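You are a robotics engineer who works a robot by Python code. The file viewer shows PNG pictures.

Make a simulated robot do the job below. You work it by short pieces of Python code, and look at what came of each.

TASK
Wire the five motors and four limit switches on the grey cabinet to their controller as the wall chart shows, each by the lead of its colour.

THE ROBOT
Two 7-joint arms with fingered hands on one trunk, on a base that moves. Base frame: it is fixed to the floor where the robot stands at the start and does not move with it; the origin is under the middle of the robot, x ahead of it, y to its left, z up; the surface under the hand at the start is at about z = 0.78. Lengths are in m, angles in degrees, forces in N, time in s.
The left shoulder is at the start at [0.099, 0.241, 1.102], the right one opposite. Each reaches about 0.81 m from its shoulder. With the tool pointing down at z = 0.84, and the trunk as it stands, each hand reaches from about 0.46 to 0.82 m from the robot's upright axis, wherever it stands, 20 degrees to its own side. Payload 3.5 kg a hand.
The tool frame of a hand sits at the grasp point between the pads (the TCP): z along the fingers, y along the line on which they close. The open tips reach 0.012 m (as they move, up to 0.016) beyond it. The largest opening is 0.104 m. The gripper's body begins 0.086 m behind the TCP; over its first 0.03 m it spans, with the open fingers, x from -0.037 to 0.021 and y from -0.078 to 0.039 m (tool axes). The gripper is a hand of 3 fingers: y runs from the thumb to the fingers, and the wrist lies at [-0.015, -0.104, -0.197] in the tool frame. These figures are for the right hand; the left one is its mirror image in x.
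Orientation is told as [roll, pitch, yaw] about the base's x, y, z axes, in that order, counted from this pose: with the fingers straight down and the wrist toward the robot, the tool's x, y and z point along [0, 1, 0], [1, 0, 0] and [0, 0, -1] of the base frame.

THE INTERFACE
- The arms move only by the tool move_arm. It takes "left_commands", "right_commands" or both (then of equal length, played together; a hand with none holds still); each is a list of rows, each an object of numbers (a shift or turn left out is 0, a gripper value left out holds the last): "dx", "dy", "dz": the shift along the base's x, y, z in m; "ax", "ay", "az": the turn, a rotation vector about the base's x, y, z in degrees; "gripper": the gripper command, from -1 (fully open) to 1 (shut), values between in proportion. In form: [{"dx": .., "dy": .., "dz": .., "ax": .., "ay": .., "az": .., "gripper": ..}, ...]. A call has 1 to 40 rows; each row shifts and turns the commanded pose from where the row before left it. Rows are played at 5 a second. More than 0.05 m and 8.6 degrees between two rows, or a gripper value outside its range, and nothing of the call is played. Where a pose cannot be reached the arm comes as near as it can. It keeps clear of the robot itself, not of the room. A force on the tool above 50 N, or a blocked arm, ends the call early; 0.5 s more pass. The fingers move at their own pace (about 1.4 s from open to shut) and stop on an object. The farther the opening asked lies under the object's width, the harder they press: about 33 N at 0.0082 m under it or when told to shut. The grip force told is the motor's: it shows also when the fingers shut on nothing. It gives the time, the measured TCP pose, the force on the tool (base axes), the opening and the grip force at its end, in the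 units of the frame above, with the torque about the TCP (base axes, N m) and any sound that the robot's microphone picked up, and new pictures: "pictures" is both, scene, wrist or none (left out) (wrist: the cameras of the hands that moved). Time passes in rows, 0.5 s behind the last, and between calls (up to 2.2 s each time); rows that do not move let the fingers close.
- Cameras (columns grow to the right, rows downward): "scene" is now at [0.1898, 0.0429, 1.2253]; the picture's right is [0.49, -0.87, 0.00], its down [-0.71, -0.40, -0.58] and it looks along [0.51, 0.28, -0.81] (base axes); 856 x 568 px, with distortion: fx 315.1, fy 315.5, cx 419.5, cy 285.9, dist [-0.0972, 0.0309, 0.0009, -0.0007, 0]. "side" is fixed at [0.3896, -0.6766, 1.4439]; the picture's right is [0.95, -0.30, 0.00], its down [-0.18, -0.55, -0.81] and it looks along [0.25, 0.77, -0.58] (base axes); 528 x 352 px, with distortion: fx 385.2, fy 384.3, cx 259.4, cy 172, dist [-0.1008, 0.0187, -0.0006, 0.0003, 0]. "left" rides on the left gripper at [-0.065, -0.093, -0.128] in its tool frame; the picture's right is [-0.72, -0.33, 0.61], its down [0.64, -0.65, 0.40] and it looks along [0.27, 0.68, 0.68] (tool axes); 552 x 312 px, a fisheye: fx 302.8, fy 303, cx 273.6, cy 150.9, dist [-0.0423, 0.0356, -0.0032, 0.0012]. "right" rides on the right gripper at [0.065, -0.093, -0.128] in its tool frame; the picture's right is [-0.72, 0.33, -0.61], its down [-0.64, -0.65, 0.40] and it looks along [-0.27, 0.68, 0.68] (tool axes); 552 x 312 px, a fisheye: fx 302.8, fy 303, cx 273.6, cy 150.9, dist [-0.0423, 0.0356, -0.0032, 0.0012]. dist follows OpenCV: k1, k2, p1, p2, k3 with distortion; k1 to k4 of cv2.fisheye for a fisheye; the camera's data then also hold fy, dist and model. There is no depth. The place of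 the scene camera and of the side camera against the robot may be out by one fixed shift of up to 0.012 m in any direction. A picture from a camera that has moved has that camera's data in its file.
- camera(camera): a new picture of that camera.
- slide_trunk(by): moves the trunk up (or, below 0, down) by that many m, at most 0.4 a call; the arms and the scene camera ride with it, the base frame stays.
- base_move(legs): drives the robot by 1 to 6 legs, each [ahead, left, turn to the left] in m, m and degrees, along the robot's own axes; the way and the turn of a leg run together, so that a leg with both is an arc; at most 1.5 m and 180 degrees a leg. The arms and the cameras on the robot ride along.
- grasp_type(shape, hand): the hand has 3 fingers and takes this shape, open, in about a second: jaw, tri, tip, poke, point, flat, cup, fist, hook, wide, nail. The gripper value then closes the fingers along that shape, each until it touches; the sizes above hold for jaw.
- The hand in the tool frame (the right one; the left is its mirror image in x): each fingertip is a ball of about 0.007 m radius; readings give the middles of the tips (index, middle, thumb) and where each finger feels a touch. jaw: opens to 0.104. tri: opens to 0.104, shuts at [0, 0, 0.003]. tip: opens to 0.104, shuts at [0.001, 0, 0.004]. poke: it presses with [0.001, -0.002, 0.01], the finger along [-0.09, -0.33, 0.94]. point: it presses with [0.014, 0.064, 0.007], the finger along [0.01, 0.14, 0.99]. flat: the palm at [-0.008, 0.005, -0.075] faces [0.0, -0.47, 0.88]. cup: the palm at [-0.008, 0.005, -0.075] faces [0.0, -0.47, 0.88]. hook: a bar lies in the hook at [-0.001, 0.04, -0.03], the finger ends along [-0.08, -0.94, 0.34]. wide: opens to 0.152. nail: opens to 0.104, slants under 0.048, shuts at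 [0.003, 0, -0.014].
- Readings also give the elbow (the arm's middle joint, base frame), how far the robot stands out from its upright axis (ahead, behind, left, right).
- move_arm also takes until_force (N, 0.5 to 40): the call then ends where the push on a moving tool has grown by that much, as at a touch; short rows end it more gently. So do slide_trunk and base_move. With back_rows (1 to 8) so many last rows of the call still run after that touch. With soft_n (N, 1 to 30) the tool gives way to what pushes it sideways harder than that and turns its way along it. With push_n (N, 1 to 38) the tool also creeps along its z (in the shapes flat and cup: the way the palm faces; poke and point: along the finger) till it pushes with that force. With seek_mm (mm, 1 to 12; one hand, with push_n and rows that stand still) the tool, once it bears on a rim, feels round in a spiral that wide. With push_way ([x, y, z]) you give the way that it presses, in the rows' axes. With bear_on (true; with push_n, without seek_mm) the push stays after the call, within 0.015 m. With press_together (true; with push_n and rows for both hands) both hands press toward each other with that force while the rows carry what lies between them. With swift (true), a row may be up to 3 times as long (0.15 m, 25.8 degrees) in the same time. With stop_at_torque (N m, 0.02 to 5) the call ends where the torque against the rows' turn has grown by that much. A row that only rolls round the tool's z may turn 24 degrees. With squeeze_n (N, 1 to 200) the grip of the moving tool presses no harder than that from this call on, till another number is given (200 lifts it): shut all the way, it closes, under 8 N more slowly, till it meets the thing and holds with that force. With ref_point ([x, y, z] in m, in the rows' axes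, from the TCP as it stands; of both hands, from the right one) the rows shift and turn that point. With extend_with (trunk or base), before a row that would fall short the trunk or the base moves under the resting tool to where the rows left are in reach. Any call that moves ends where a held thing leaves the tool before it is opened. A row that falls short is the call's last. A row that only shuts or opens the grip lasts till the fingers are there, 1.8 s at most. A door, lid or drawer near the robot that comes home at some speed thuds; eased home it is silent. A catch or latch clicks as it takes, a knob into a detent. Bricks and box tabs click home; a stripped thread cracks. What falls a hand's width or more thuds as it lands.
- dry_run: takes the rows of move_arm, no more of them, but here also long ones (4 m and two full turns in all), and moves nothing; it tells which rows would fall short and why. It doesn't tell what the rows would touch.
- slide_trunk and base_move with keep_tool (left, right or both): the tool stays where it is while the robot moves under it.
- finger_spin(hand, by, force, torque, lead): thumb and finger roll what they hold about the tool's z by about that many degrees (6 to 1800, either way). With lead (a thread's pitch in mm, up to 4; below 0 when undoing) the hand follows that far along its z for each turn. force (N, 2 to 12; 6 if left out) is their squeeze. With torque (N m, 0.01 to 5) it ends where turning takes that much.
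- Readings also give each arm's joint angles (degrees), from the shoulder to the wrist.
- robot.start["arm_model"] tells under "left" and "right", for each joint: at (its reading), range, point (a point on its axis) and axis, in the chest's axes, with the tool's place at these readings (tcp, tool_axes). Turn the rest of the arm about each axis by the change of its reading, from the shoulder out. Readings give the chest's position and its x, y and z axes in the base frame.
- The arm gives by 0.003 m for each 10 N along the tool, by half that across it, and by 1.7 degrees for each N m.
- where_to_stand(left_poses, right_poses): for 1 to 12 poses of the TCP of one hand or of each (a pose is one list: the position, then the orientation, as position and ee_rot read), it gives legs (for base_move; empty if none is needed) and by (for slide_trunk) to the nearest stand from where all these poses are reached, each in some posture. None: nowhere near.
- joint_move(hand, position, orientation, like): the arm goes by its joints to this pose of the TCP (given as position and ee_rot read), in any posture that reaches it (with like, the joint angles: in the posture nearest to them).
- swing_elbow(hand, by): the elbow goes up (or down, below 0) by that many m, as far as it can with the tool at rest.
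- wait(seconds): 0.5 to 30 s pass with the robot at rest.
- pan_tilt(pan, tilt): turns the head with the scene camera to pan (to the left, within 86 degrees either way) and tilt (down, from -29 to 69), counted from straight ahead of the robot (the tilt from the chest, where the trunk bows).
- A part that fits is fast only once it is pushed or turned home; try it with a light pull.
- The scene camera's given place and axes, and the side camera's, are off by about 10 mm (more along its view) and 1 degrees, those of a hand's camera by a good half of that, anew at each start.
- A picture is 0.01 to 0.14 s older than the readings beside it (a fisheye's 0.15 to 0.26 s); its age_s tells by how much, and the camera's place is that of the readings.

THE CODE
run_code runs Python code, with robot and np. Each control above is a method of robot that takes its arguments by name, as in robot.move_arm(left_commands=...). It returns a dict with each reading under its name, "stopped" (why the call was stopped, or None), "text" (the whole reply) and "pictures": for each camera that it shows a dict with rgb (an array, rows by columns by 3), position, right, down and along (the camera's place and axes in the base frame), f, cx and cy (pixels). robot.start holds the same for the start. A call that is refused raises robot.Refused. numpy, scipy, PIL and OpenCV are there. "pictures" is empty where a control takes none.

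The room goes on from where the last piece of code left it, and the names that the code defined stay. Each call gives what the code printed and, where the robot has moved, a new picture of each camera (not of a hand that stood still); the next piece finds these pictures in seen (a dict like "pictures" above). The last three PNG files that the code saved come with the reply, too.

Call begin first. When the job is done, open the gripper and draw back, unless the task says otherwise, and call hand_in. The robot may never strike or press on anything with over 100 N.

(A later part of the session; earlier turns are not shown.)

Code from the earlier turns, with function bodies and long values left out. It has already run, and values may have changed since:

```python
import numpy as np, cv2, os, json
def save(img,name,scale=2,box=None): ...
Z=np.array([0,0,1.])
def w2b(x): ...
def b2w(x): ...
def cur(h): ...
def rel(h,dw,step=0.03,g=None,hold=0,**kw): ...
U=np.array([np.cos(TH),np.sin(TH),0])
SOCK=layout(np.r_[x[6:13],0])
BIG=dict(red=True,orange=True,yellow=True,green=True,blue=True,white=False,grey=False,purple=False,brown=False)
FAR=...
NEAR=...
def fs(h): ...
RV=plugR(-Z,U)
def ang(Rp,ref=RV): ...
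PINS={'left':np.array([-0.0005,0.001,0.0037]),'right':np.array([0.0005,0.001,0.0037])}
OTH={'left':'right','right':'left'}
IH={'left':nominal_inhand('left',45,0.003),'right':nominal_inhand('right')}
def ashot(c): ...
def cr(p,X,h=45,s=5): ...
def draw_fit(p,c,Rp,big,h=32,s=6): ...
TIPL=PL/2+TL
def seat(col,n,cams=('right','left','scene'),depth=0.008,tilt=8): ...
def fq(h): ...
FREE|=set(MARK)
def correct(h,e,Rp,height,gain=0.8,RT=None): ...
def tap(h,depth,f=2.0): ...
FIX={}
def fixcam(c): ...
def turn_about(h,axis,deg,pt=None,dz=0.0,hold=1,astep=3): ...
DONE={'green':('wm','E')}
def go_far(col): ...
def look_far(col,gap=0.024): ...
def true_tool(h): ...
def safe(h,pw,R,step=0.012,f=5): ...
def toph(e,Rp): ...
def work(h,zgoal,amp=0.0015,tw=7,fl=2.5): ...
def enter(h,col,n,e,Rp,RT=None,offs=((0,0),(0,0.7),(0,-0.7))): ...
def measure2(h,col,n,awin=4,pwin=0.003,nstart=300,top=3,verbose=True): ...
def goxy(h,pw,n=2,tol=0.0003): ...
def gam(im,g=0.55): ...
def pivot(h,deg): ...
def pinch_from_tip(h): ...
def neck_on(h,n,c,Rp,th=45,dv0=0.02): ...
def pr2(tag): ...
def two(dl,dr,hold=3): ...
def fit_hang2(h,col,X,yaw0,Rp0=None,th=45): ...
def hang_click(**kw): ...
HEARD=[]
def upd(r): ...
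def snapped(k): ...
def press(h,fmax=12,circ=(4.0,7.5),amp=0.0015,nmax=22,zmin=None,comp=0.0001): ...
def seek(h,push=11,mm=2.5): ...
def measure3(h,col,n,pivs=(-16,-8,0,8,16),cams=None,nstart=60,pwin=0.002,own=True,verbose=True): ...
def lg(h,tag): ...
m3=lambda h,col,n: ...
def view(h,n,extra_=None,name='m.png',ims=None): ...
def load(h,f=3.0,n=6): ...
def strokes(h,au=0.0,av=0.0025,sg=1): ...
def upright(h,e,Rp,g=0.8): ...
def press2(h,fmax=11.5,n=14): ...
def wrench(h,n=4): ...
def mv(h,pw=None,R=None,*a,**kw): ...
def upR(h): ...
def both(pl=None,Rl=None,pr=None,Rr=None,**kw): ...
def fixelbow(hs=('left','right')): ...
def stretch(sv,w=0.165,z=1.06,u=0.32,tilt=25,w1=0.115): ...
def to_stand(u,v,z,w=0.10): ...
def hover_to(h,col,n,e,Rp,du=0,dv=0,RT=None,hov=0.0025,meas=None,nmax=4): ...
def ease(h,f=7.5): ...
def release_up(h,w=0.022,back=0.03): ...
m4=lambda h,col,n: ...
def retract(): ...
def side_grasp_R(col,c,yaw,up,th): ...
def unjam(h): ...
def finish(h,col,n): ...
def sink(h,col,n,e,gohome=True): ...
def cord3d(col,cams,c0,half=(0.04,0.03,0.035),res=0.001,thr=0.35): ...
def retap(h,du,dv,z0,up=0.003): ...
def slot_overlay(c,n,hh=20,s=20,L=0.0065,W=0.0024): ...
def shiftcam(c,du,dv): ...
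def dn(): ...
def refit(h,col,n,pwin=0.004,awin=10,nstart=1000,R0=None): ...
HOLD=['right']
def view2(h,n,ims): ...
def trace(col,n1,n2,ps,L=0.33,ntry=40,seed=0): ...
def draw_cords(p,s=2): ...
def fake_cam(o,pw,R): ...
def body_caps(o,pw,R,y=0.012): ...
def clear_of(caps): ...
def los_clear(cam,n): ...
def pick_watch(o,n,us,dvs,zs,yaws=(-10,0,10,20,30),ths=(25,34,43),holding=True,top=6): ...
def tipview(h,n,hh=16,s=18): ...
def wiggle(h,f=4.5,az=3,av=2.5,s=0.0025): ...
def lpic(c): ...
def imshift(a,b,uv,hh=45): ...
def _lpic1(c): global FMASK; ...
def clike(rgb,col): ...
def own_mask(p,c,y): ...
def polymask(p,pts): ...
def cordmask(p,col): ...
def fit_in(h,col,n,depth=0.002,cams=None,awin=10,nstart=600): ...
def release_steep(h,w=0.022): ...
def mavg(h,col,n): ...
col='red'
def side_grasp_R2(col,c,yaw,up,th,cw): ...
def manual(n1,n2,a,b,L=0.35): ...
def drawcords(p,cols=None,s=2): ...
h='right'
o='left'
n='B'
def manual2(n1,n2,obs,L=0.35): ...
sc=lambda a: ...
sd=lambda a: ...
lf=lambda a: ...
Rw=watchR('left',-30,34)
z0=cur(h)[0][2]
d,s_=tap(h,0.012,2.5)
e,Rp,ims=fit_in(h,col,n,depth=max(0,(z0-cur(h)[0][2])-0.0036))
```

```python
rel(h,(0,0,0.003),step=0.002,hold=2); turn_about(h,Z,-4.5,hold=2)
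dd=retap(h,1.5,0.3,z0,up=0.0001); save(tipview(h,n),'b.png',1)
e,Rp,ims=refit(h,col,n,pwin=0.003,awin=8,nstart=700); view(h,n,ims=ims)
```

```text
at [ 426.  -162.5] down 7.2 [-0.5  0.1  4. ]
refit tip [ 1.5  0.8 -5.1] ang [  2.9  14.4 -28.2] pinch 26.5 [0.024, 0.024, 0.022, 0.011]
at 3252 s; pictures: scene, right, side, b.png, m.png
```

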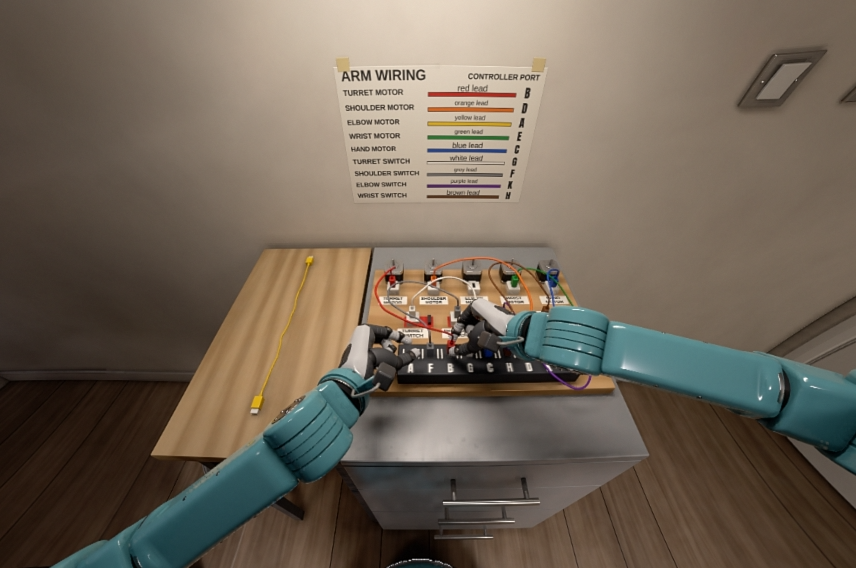

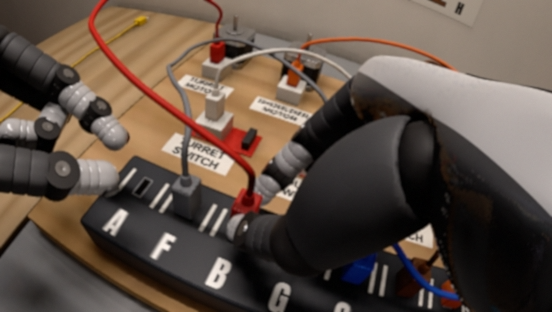

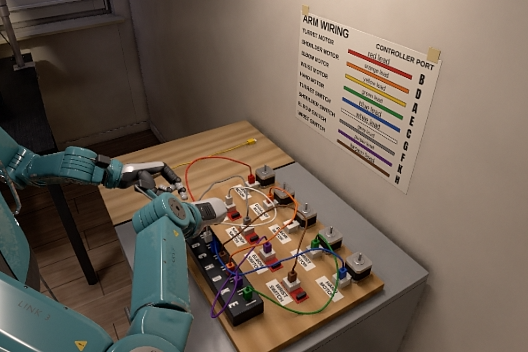

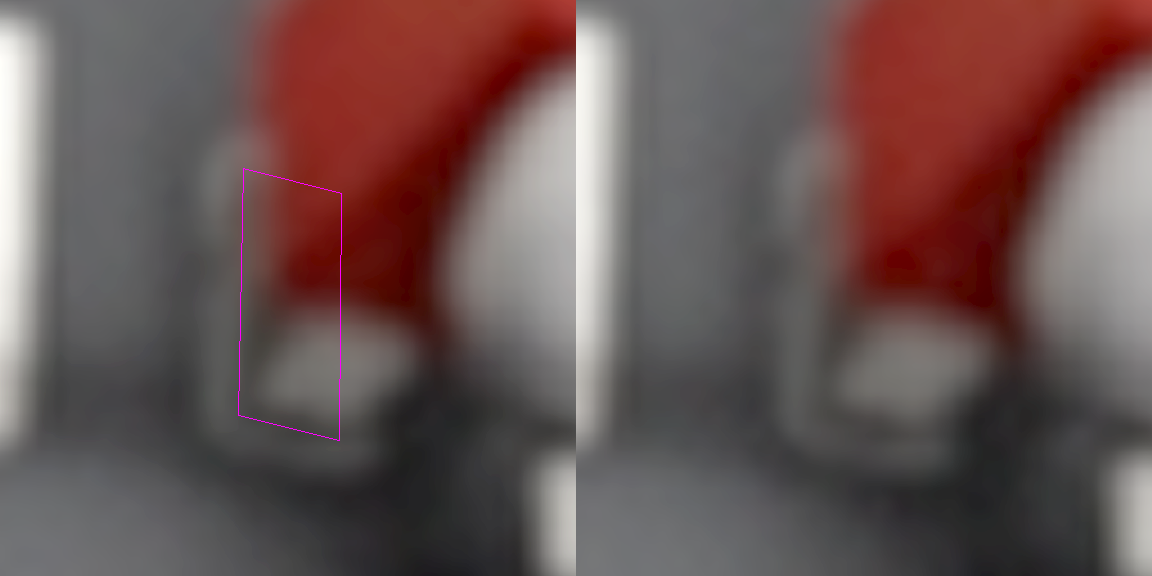

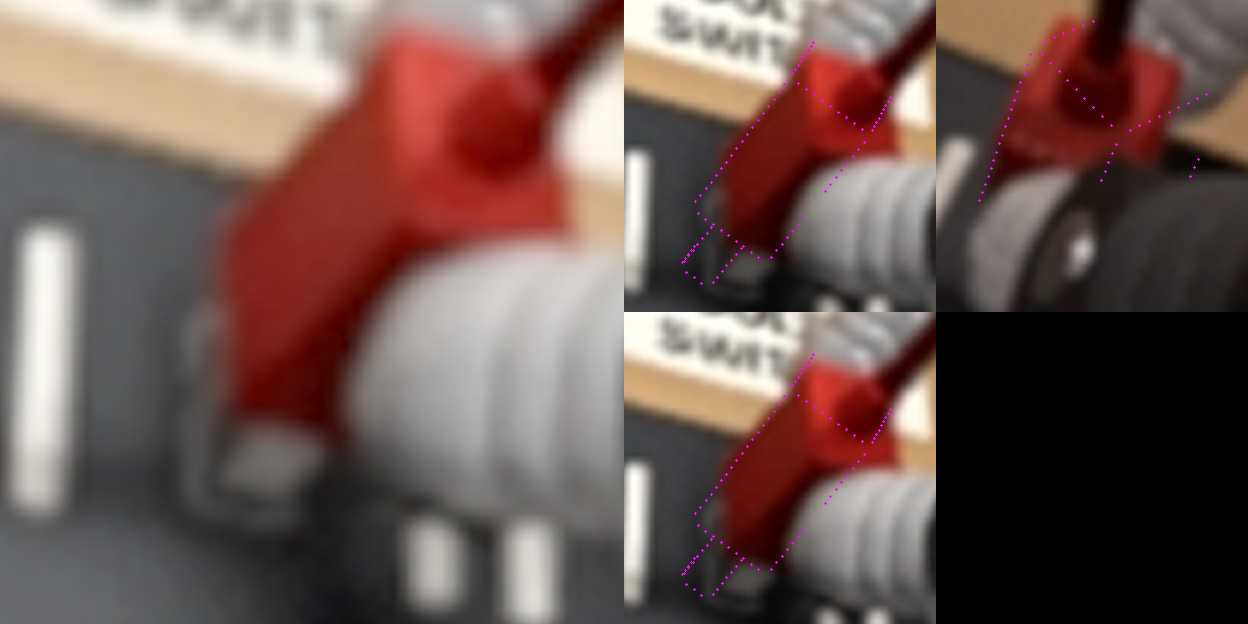

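```python
tp,tR=cur(h); c_=w2b(SOCK[n]+[0,0,-0.001])+Z*TIPL; IH[h]=(tR.T@(c_-tp),tR.T@RV); print(pinch_from_tip(h))
wiggle(h,4.5,3,2.5,0.002); print('down %.1f'%((z0-cur(h)[0][2])*1e3))
fixcam(o); dep=max(0,(z0-cur(h)[0][2])-0.0062)
e,Rp,ims=fit_in(h,col,n,depth=dep,awin=6); view(h,n,ims=ims); save(tipview(h,n),'b.png',1)
```

```text
22.85776878590044
strokes [[-0.5, -0.9, 6.6], [-0.5, 0.8, 4.3], [0.6, -0.1, 5.0]]
[[-0.3, -0.2, 4.0], [-0.5, -0.9, 6.5]]
wiggle [ 426.2 -162.3  860.5] F [ 0.6 -0.1  5. ] Tz 0.03
down 8.1
fix left 6 [0.1 0.1 0.9]
in-slot tip [-0.9  0.1 -3.9] ang [  3.4  12.7 -17.7] pinch 25.0 [-0.013, -0.015, -0.02]
at 3262 s; pictures: scene, side, m.png, b.png
```

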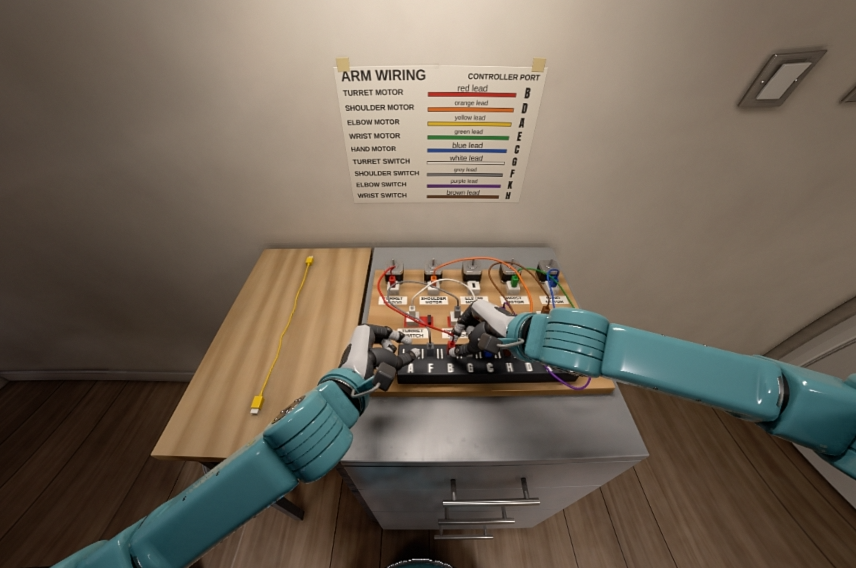

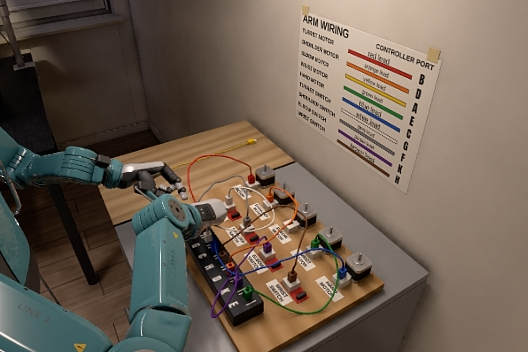

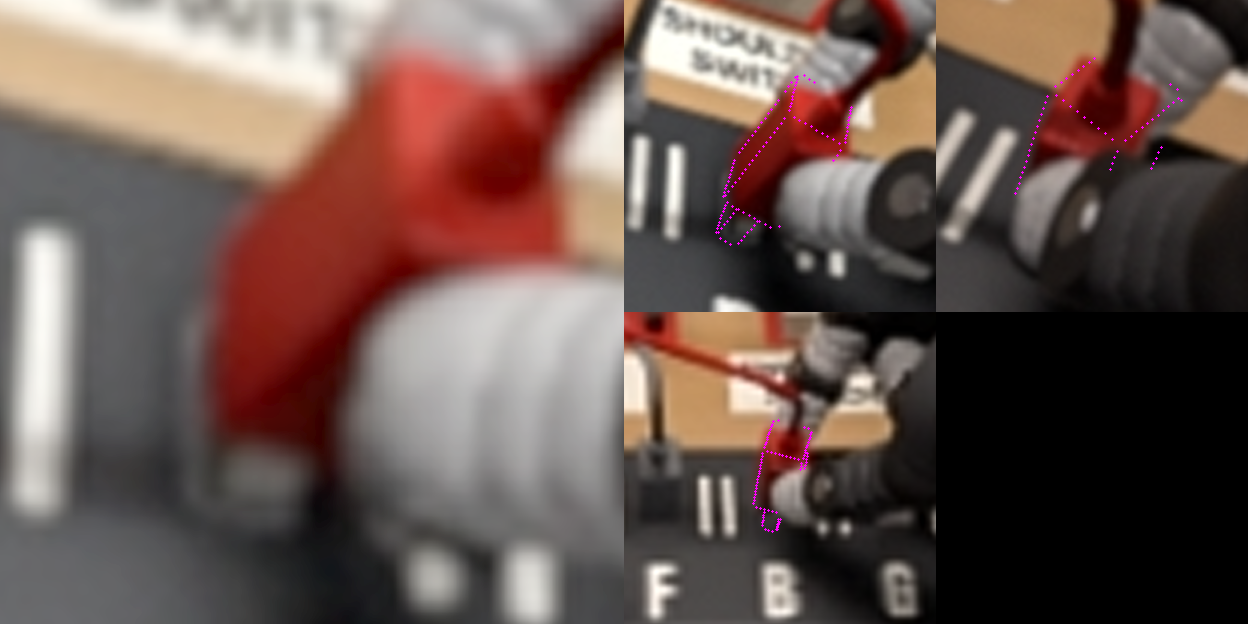

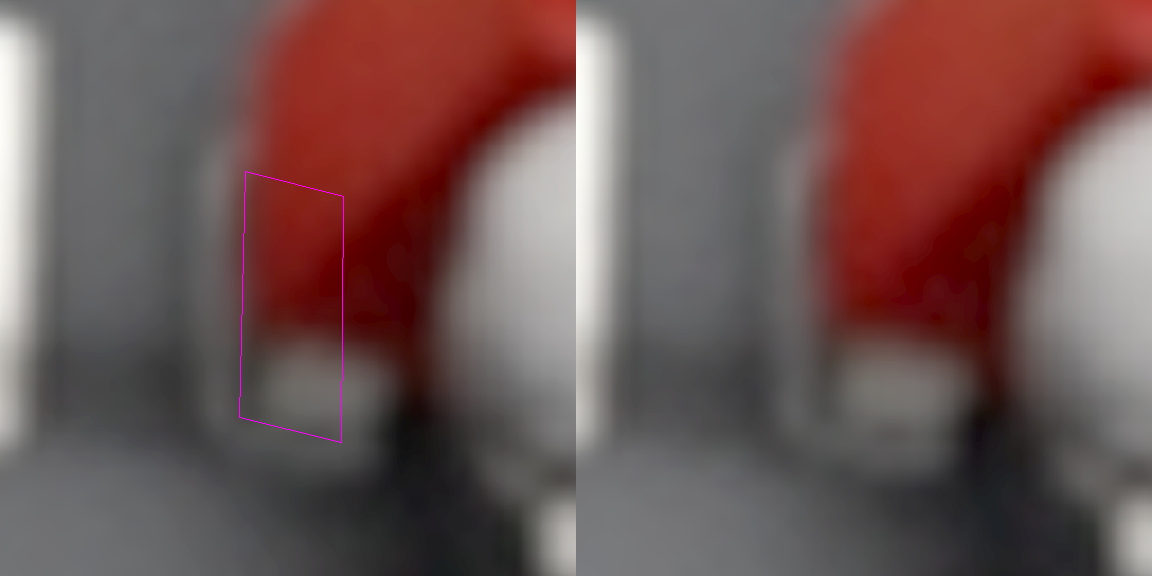

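```python
def nomview(h,n,dep,R_=None,hh=26,s=12):
    R_=RV if R_ is None else R_; c_=w2b(SOCK[n]+[0,0,-dep])-R_[:,0]*TIPL
    return np.hstack([gam(draw_fit(lpic(k)[1],c_,R_,BIG[col],hh,s),0.75) for k in (OTH[h],h,'scene')])
save(nomview(h,n,0.0025),'m.png',0.9)
tp,tR=cur(h); c_=w2b(SOCK[n]+[0,0,-0.0025])+Z*TIPL; IH[h]=(tR.T@(c_-tp),tR.T@RV); print(pinch_from_tip(h), b2w(tp+tR@PINS[h])-SOCK[n]); fs(h)
```

```text
Traceback (most recent call last):
  File "code346", line 4, in <module>
    save(nomview(h,n,0.0025),'m.png',0.9)
         ~~~~~~~^^^^^^^^^^^^
  File "code346", line 3, in nomview
    return np.hstack([gam(draw_fit(lpic(k)[1],c_,R_,BIG[col],hh,s),0.75) for k in (OTH[h],h,'scene')])
           ~~~~~~~~~^^^^^^^^^^^^^^^^^^^^^^^^^^^^^^^^^^^^^^^^^^^^^^^^^^^^^^^^^^^^^^^^^^^^^^^^^^^^^^^^^^
ValueError: all the input array dimensions except for the concatenation axis must match exactly, but along dimension 0, the array at index 0 has size 624 and the array at index 2 has size 612
at 3262 s; pictures: none, as the robot has not moved
```

```python
def nomview(h,n,dep,R_=None,hh=26,s=12):
    R_=RV if R_ is None else R_; c_=w2b(SOCK[n]+[0,0,-dep])-R_[:,0]*TIPL
    return np.hstack([cv2.resize(gam(draw_fit(lpic(k)[1],c_,R_,BIG[col],hh,s),0.75),(624,624)) for k in (OTH[h],h,'scene')])
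save(nomview(h,n,0.0025),'m.png',0.9)
tp,tR=cur(h); c_=w2b(SOCK[n]+[0,0,-0.0025])+Z*TIPL; IH[h]=(tR.T@(c_-tp),tR.T@RV); print(pinch_from_tip(h), b2w(tp+tR@PINS[h])-SOCK[n]); fs(h)
```

```text
23.452787597599634 [ 0.0006 -0.0052  0.021 ]
right p [ 0.4262 -0.1623  0.8605] F [ 0.6 -0.1  5. ] gap 0.0114 grip 12.0 tips [0.0011, 0.0123, 0.004] [0.0013, -0.0121, 0.0027] touch [[0.0007, 0.0083, 0.0027], None, [0.0008, -0.007, 0.0019]]
at 3262 s; pictures: m.png
```

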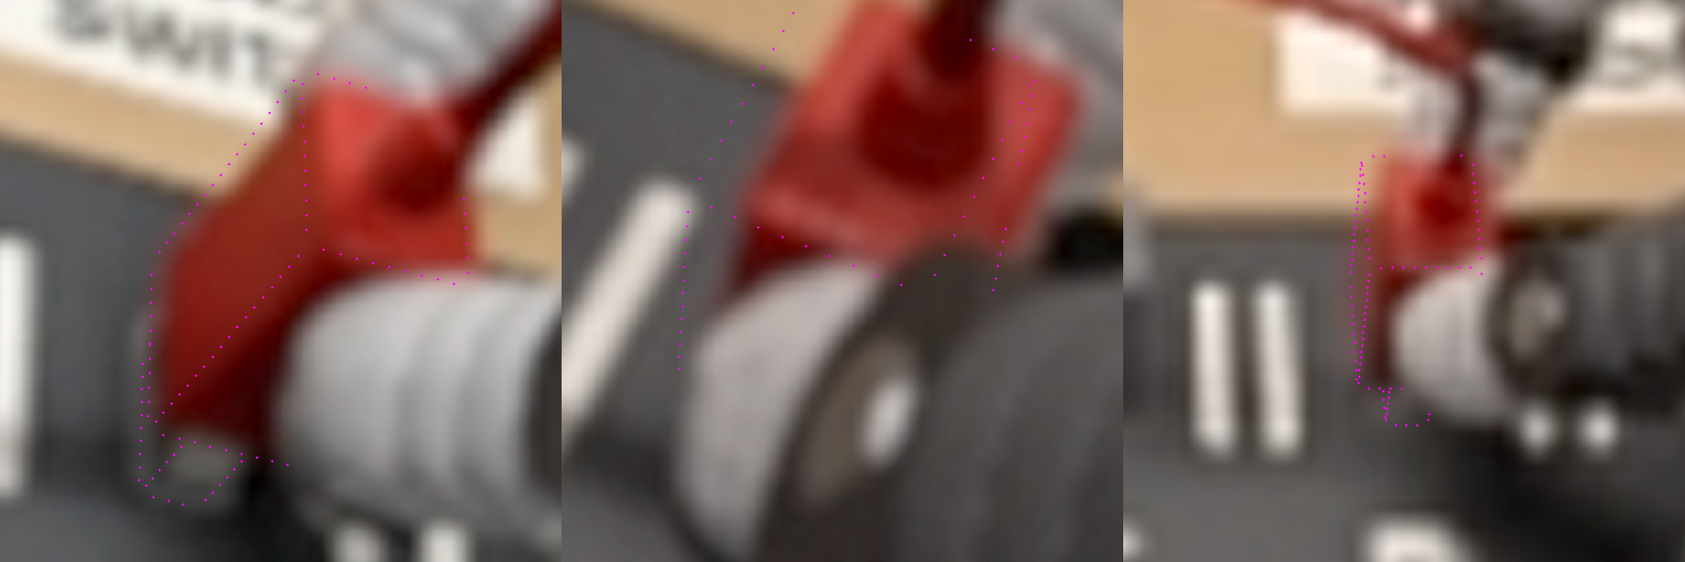

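```python
rel(h,(0,0.0016,0),step=0.001,hold=3); lg(h,'shift')
sn=press2(h,fmax=11); print(sn,'down %.1f'%((z0-cur(h)[0][2])*1e3)); fs(h)
save(nomview(h,n,0.008 if sn else 0.005),'m.png',0.9)
```

```text
shift [ 425.7 -159.3  860.5] F [-0.5 -0.9  4.9] Tz -0.01
press [(0.3, 6.7), (0.8, 7.5), (1.1, 9.1), (1.2, 9.7), (1.1, 11.4)] [-1.6 -1.3 11.4]
False down 9.2
right p [ 0.4269 -0.1592  0.8594] F [-1.6 -1.3 11.4] gap 0.0116 grip 11.4 tips [0.0011, 0.0116, 0.0034] [0.0013, -0.0121, 0.0027] touch [[0.0013, 0.008, 0.0031], None, [0.0016, -0.0077, 0.0028]]
at 3268 s; pictures: scene, side, m.png
```

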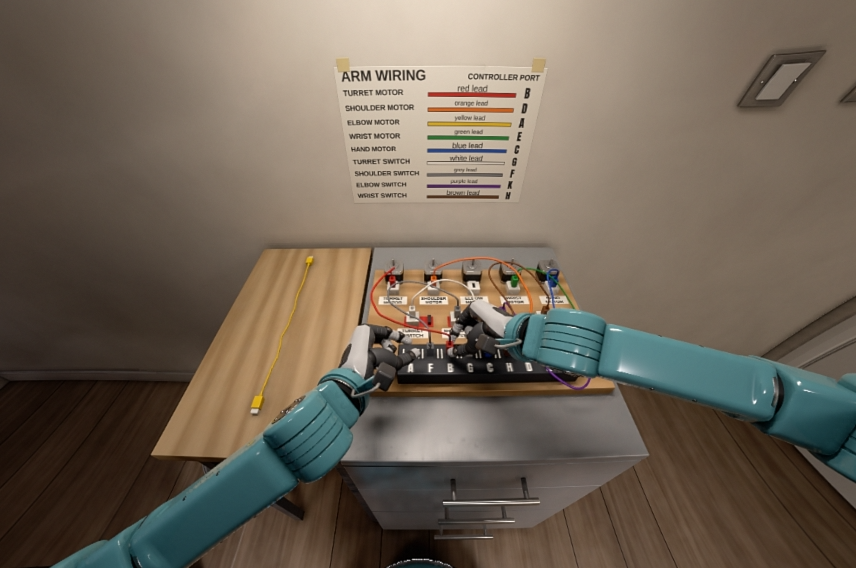

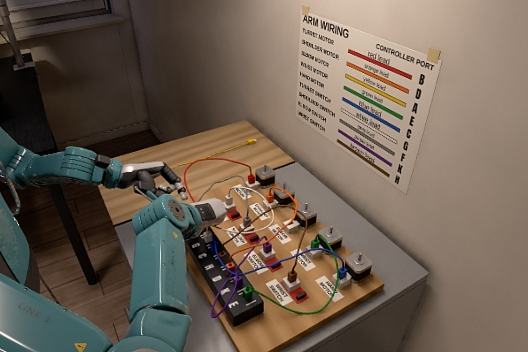

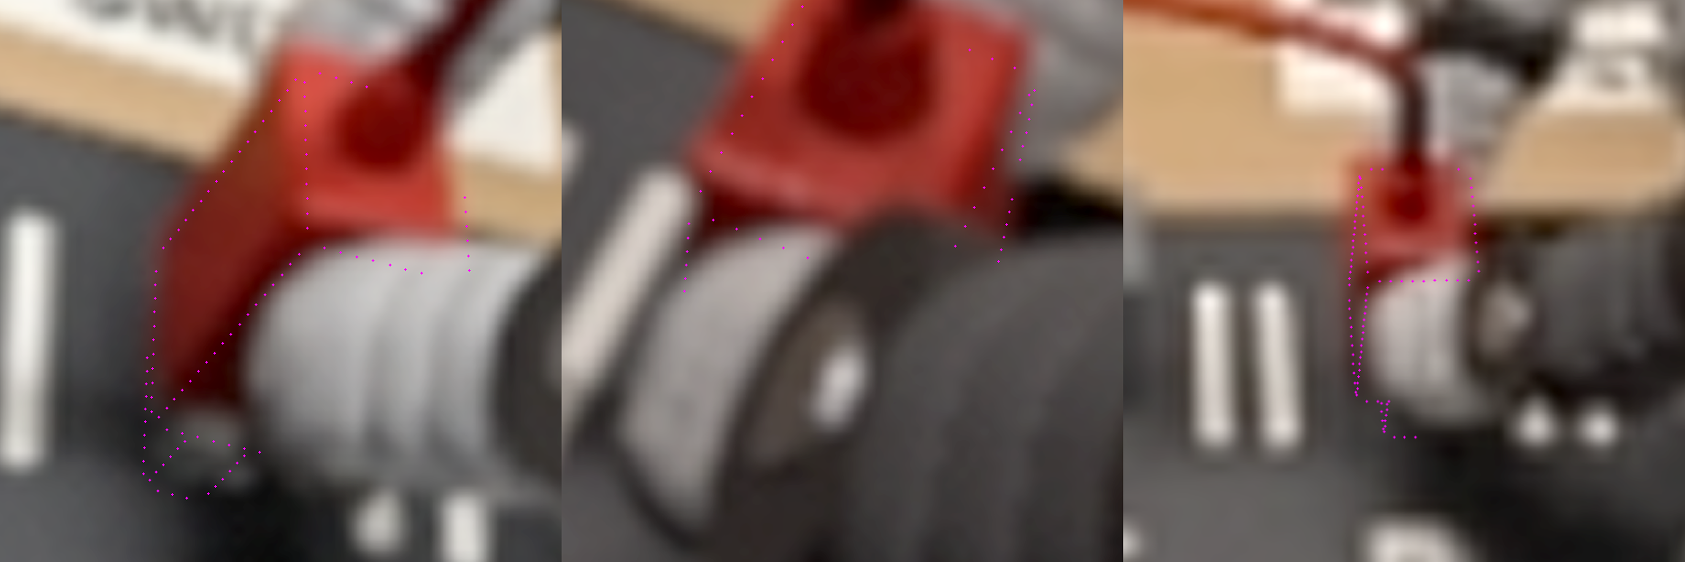

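```python
wrench(h); ease(h,6.5); rel(h,(-0.0005,-0.0008,0),step=0.001,hold=3); lg(h,'back'); wrench(h)
p_=ashot(o); q_=ashot('side'); r_=ashot('scene')
save(np.hstack([gam(cr(p_,w2b(SOCK['G']+[0,0.012,0.025]),52,6),0.7),gam(cr(r_,w2b(SOCK['G']+[0,0.012,0.025]),39,8),0.7)]),'b.png',1)
save(nomview(h,n,0.003),'m.png',0.9)
```

```text
F [-1.5 -1.2 11.7] T [-0.074  0.046  0.038] load at (u,v) mm [-1. -4.]
back [ 426.2 -160.8  859.7] F [0.3 0.4 4.3] Tz -0.03
F [0.8 0.5 4.2] T [-0.063 -0.006 -0.008] load at (u,v) mm [ -2. -18.]
at 3276 s; pictures: scene, side, b.png, m.png
```

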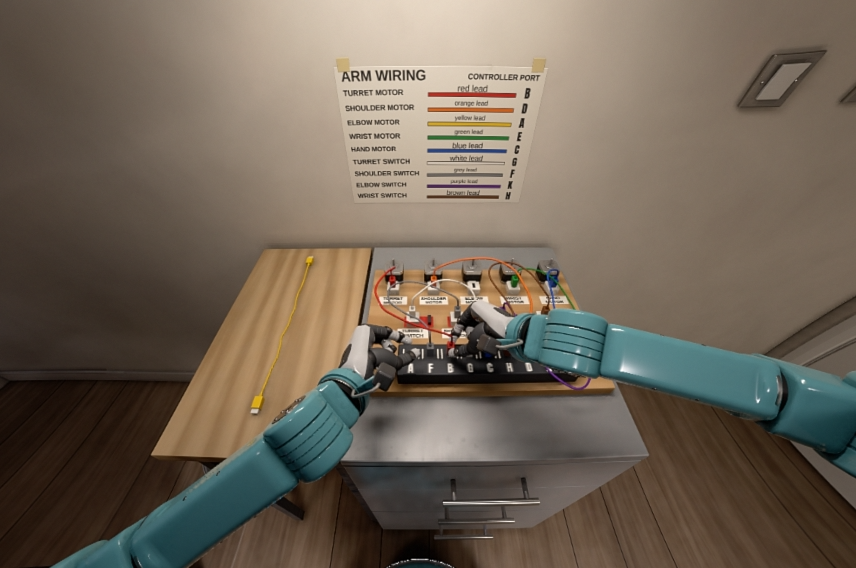

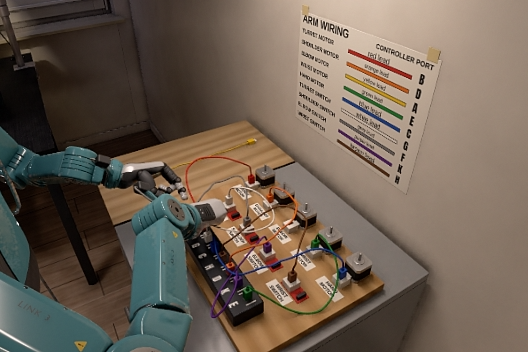

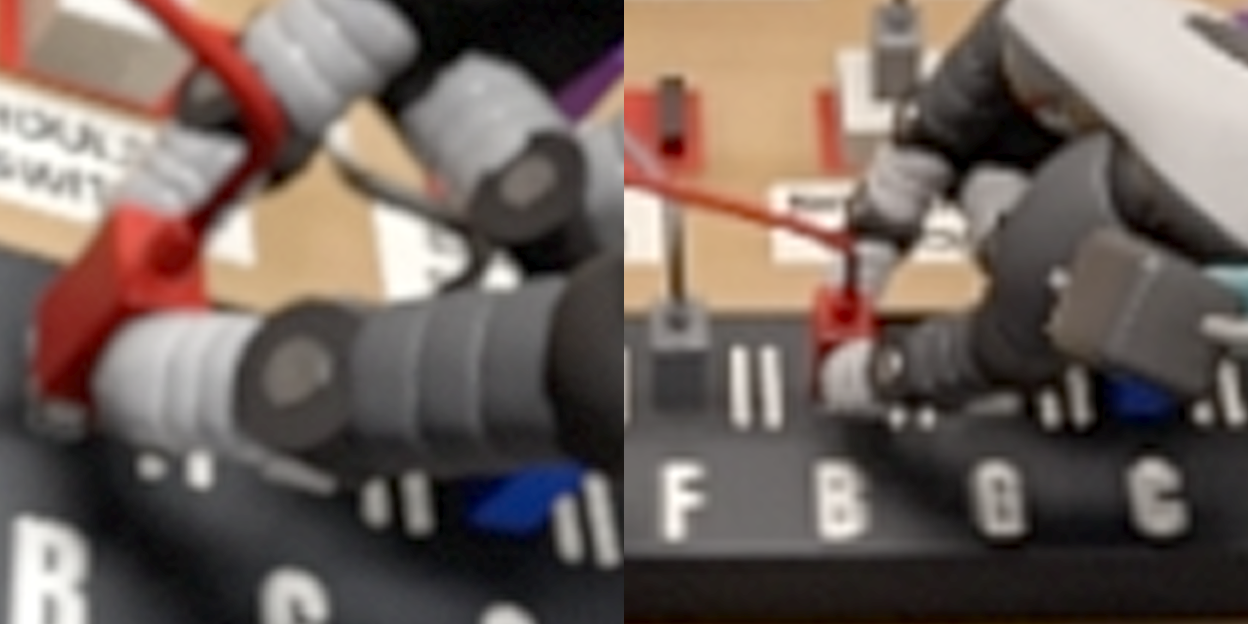

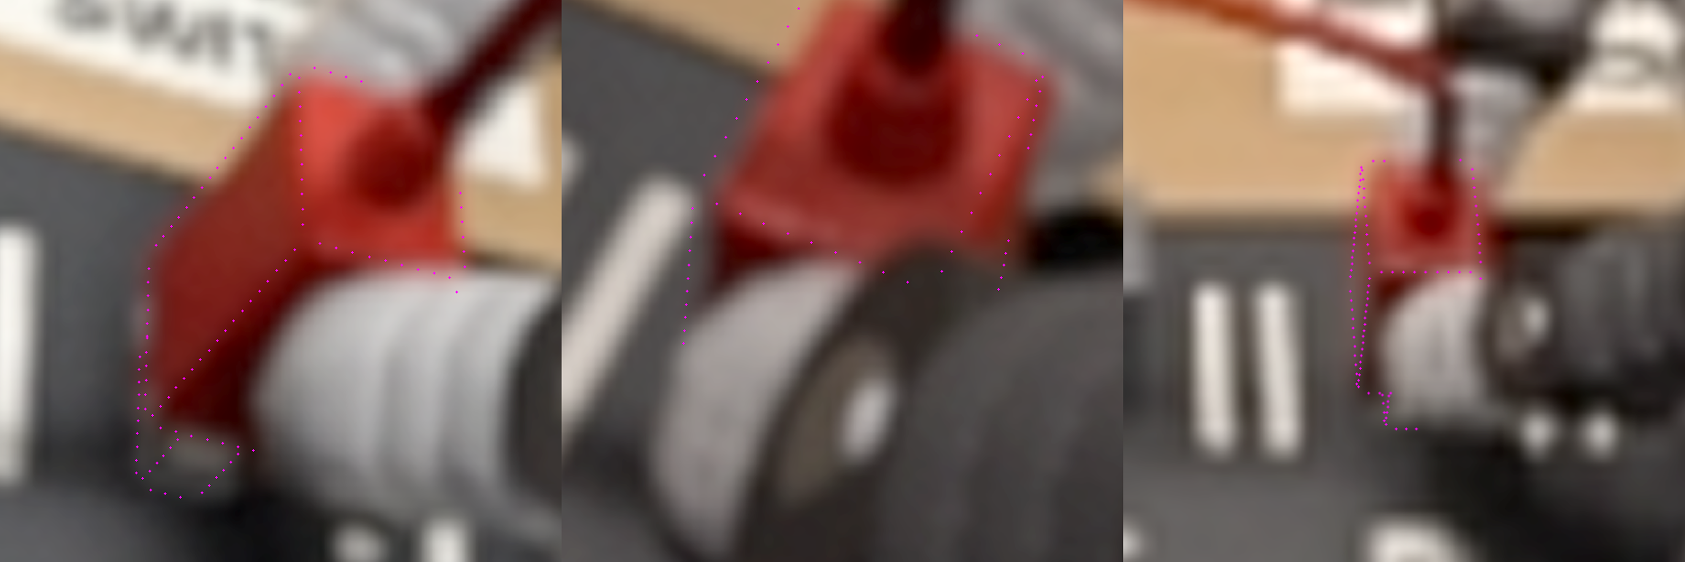

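```python
tp,tR=cur(h); print(np.degrees(np.arcsin(-tR[2,2])))
turn_about(h,U,-8,pt=tR@PINS[h],hold=3,astep=2); tp,tR=cur(h); print(np.degrees(np.arcsin(-tR[2,2]))); lg(h,'steep'); load(h,4.5); wrench(h); lg(h,'loaded')
save(nomview(h,n,0.003),'m.png',0.9)
```

```text
58.26384892447514
65.86705295050199
steep [ 426.5 -160.4  859.7] F [-0.4 -0.2  3.8] Tz -0.01
F [-0.5  0.   5.8] T [ 0.033  0.02  -0.01 ] load at (u,v) mm [-2.  6.]
loaded [ 427.6 -160.4  859.4] F [-0.5 -0.1  5.8] Tz -0.03
at 3280 s; pictures: scene, right, side, m.png
```

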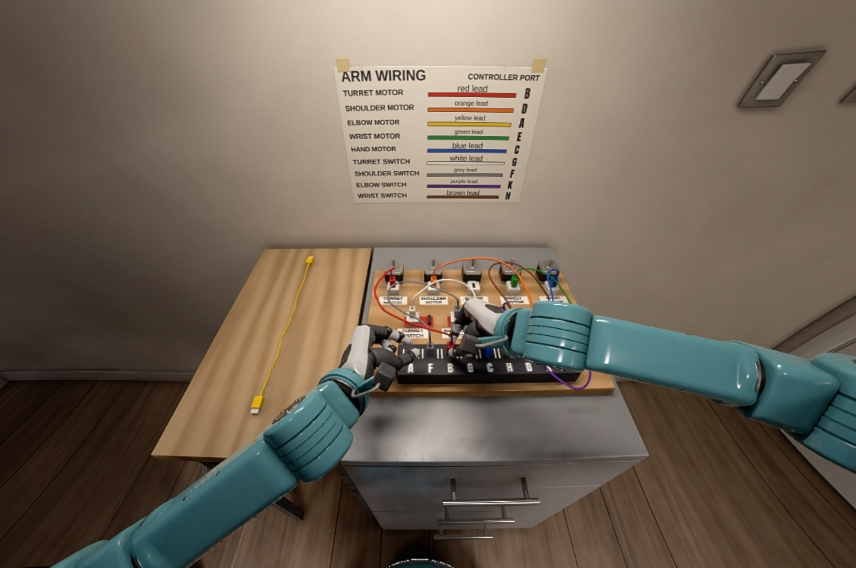

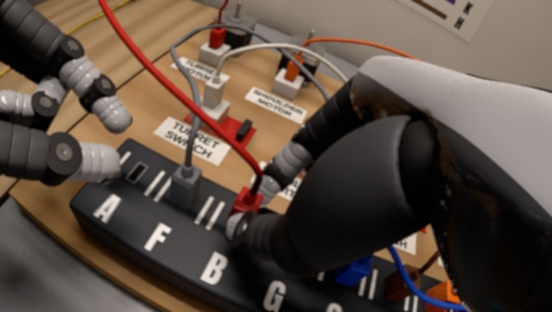

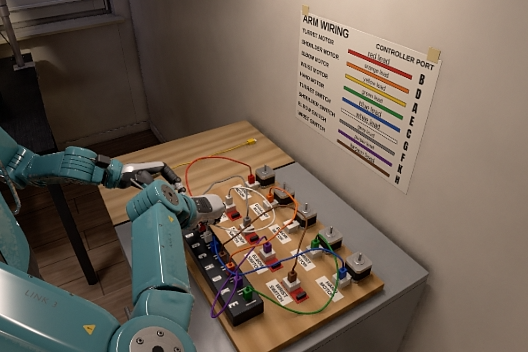

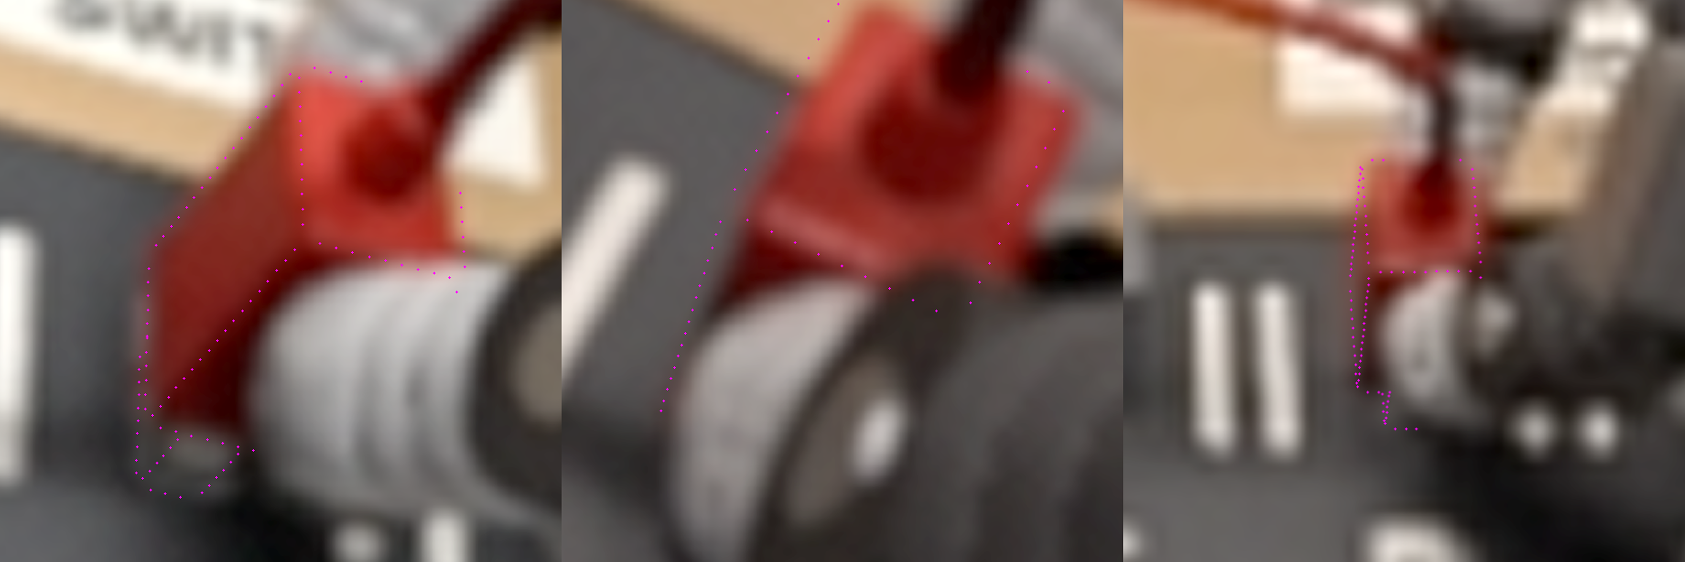

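```python
tp,tR=cur(h); c_=w2b(SOCK[n]+[0,0,-0.0032])+Z*TIPL; IH[h]=(tR.T@(c_-tp),tR.T@RV); print(pinch_from_tip(h))
k0=len(HEARD)
wiggle(h,5.5,3,2.5,0.0012); print('down %.1f'%((z0-cur(h)[0][2])*1e3))
sn=snapped(k0) or press2(h,fmax=11.5); print(sn,'down %.1f'%((z0-cur(h)[0][2])*1e3)); fs(h); wrench(h,2)
save(nomview(h,n,0.008 if sn else 0.004),'m.png',0.9)
```

```text
22.774291844028625
strokes [[-0.5, -1.3, 5.3], [-0.9, 0.3, 5.5], [-0.5, 0.2, 5.4]]
[[0.3, -0.2, 5.5], [-0.1, 0.3, 4.3]]
wiggle [ 426.4 -159.6  858.5] F [-1.  -0.8  7.9] Tz 0.00
down 10.1
  >> heard: snap
press [(-0.1, 7.7), (0.1, 9.5), (0.3, 11.2), (1.7, 10.5), (3.3, 10.2)] [-1.4 -0.6 10.5]
True down 13.9
right p [ 0.4285 -0.1595  0.8547] F [-1.4 -0.6 10.5] gap 0.0117 grip 12.3 tips [0.0008, 0.0117, 0.0028] [0.0013, -0.0121, 0.0027] touch [[0.0009, 0.0088, 0.0041], None, [0.0012, -0.0072, 0.003]]
F [-1.4 -0.3 10.6] T [-0.029  0.074  0.04 ] load at (u,v) mm [-4. -2.]
at 3296 s; pictures: scene, right, side, m.png
```

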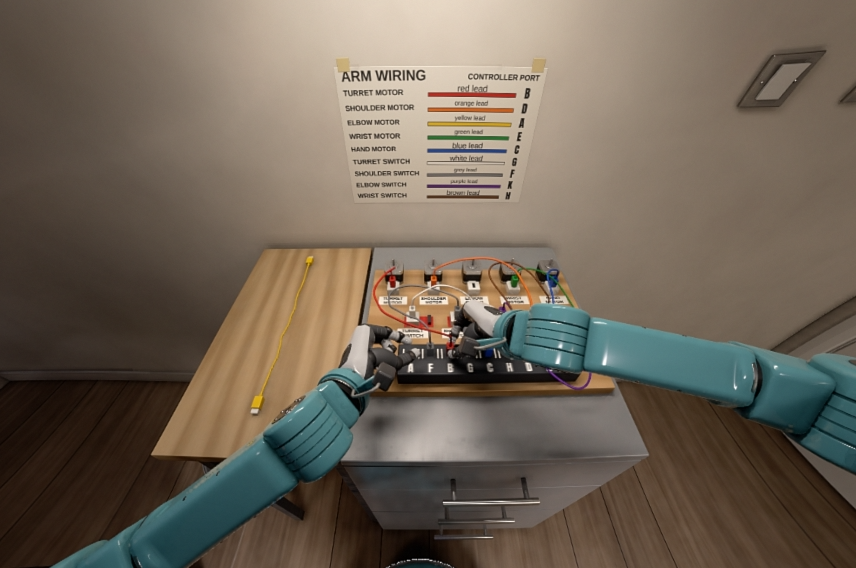

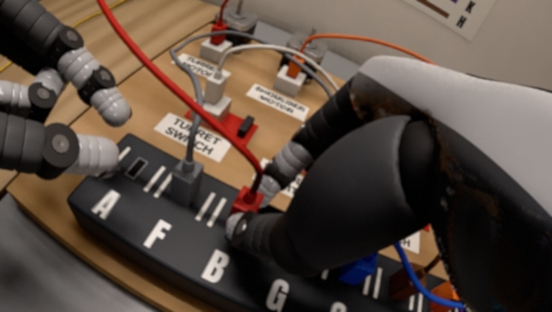

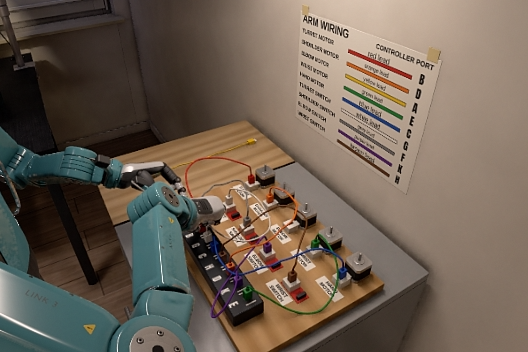

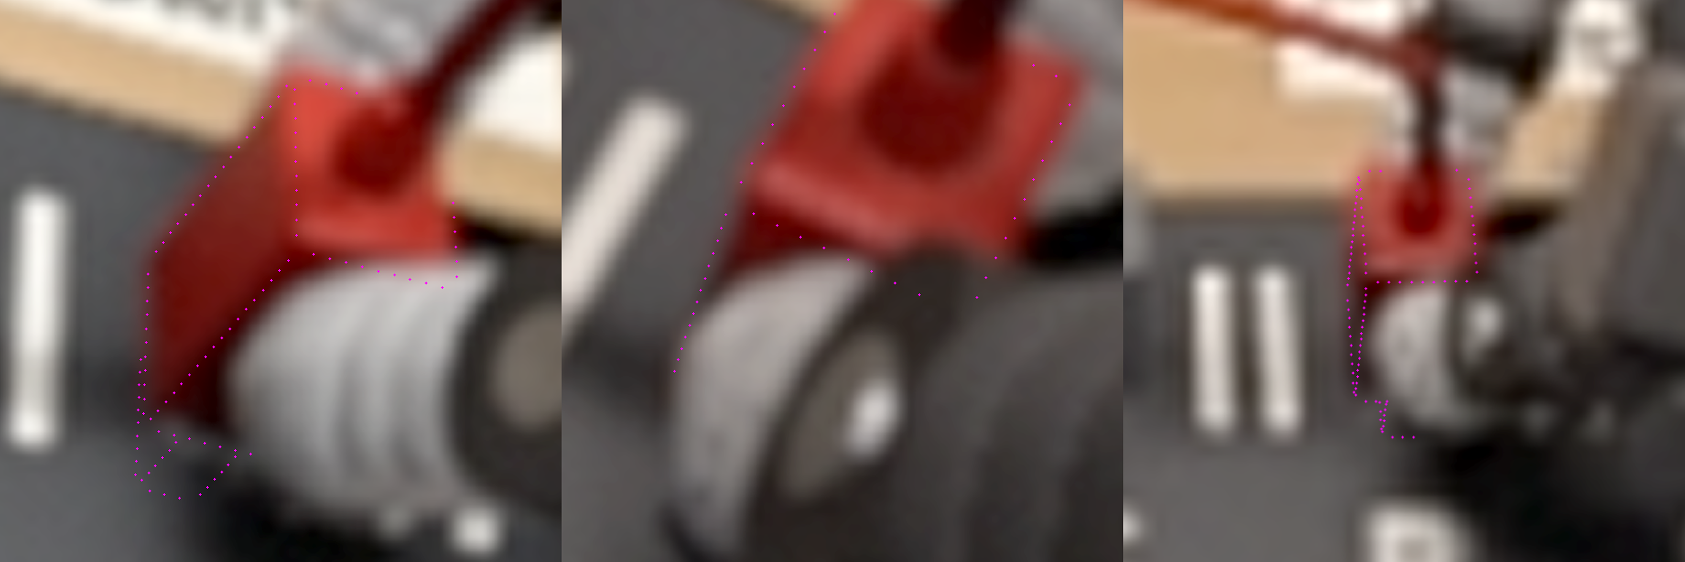

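```python
release_steep(h); FREE.discard('B'); HOLD[:]=[]; fs(h)
c,Rp,ims=seat(col,'B'); save(np.hstack(ims),'m.png',1.3); DONE['red']=('tm','B')
```

```text
right p [ 0.4272 -0.2081  0.9478] F [ 0.2 -0.1  0.1] gap 0.0241 grip 0.1 tips [0.0002, 0.0176, 0.0041] [-0.0005, -0.0195, 0.0032] touch None
red B top mm [ 0.3 -0.4 21.9] ang [-0.1 -3.3 -1.3] score [0.228, 0.227, 0.227]
at 3307 s; pictures: scene, right, side, m.png
```

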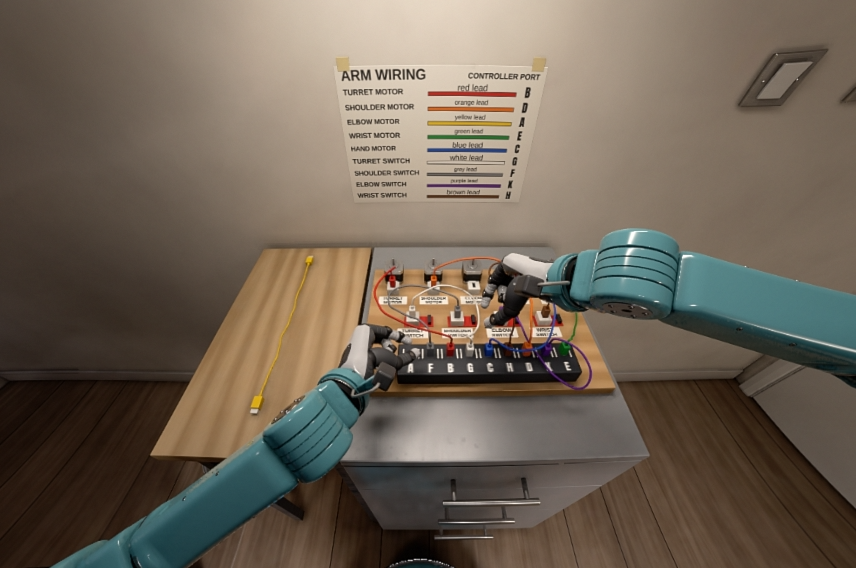

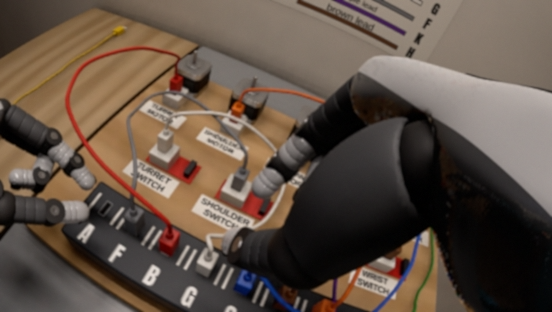

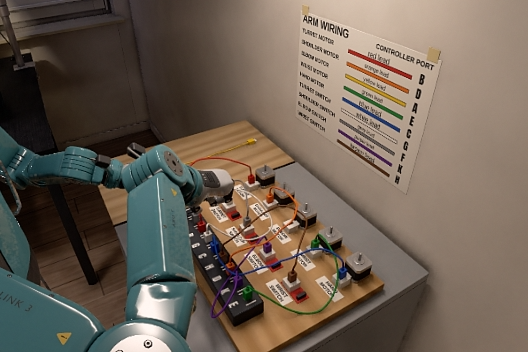

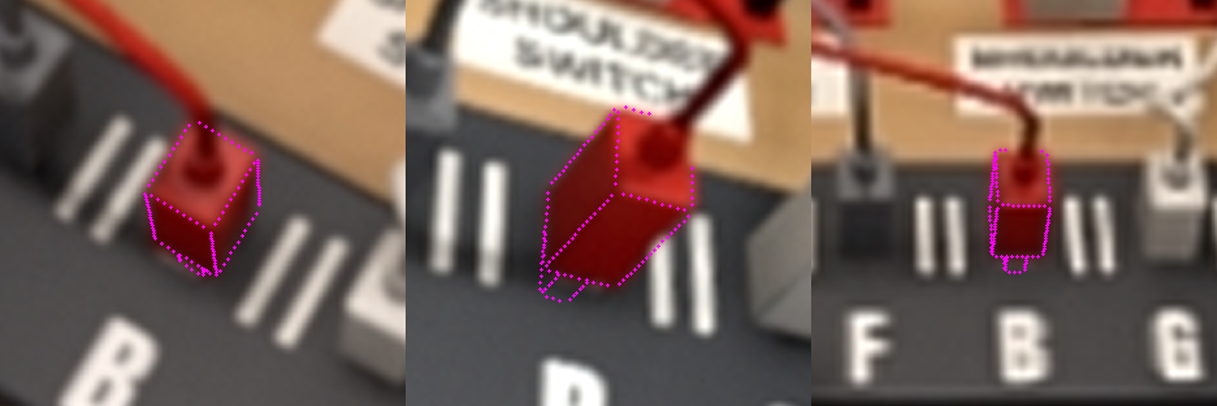

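```python
FIX.clear()
print(safe('left',(0.37,-0.05,0.895),Rw,f=3), safe('left',(0.37,0.02,0.93),Rw,f=3))
retract(); col='yellow'; print(BIG[col],NEAR[col],FAR[col])
go_far(col); f=look_far(col,0.024); print(f)
```

```text
True True
True (0.355, 0.183) (0.7474, 0.1875)
left w [0.5979 0.1876 0.9885] rot [45.1, -0.2, -76.7] F [ 0.8 -1.3 -0.6] gap 0.0105 grip 0.1 q [27, 86, -5, 116, 90, -45, -58] elb [0.26 0.47 1.09]
right w [ 0.2017 -0.4002  1.0503] rot [44.7, -0.1, -7.2] F [-0.2 -0.5 -0.6] gap 0.0241 grip 0.0 q [74, 116, -54, 134, 135, -40, 23] elb [-0.23 -0.48  1.17]
stand [ -0.0509   0.0099 -20.4276   1.111 ] t 3332.6
[0.3485 0.7467 0.1861 0.3428] [ 0.3218  0.7435  0.1876 -0.8196]
left w [0.7491 0.1857 0.8348] rot [45.2, -0.3, -76.9] F [-0.5  0.  -0.5] gap 0.0207 grip 0.0 q [52, 48, -22, 67, 83, -51, -98] elb [0.35 0.35 0.96]
stand [ -0.0509   0.0099 -20.4276   1.1093] t 3336.6
[ 0.3351  0.7451  0.1868 -0.2384]
at 3337 s; pictures: scene, right, left, side, a.png
```

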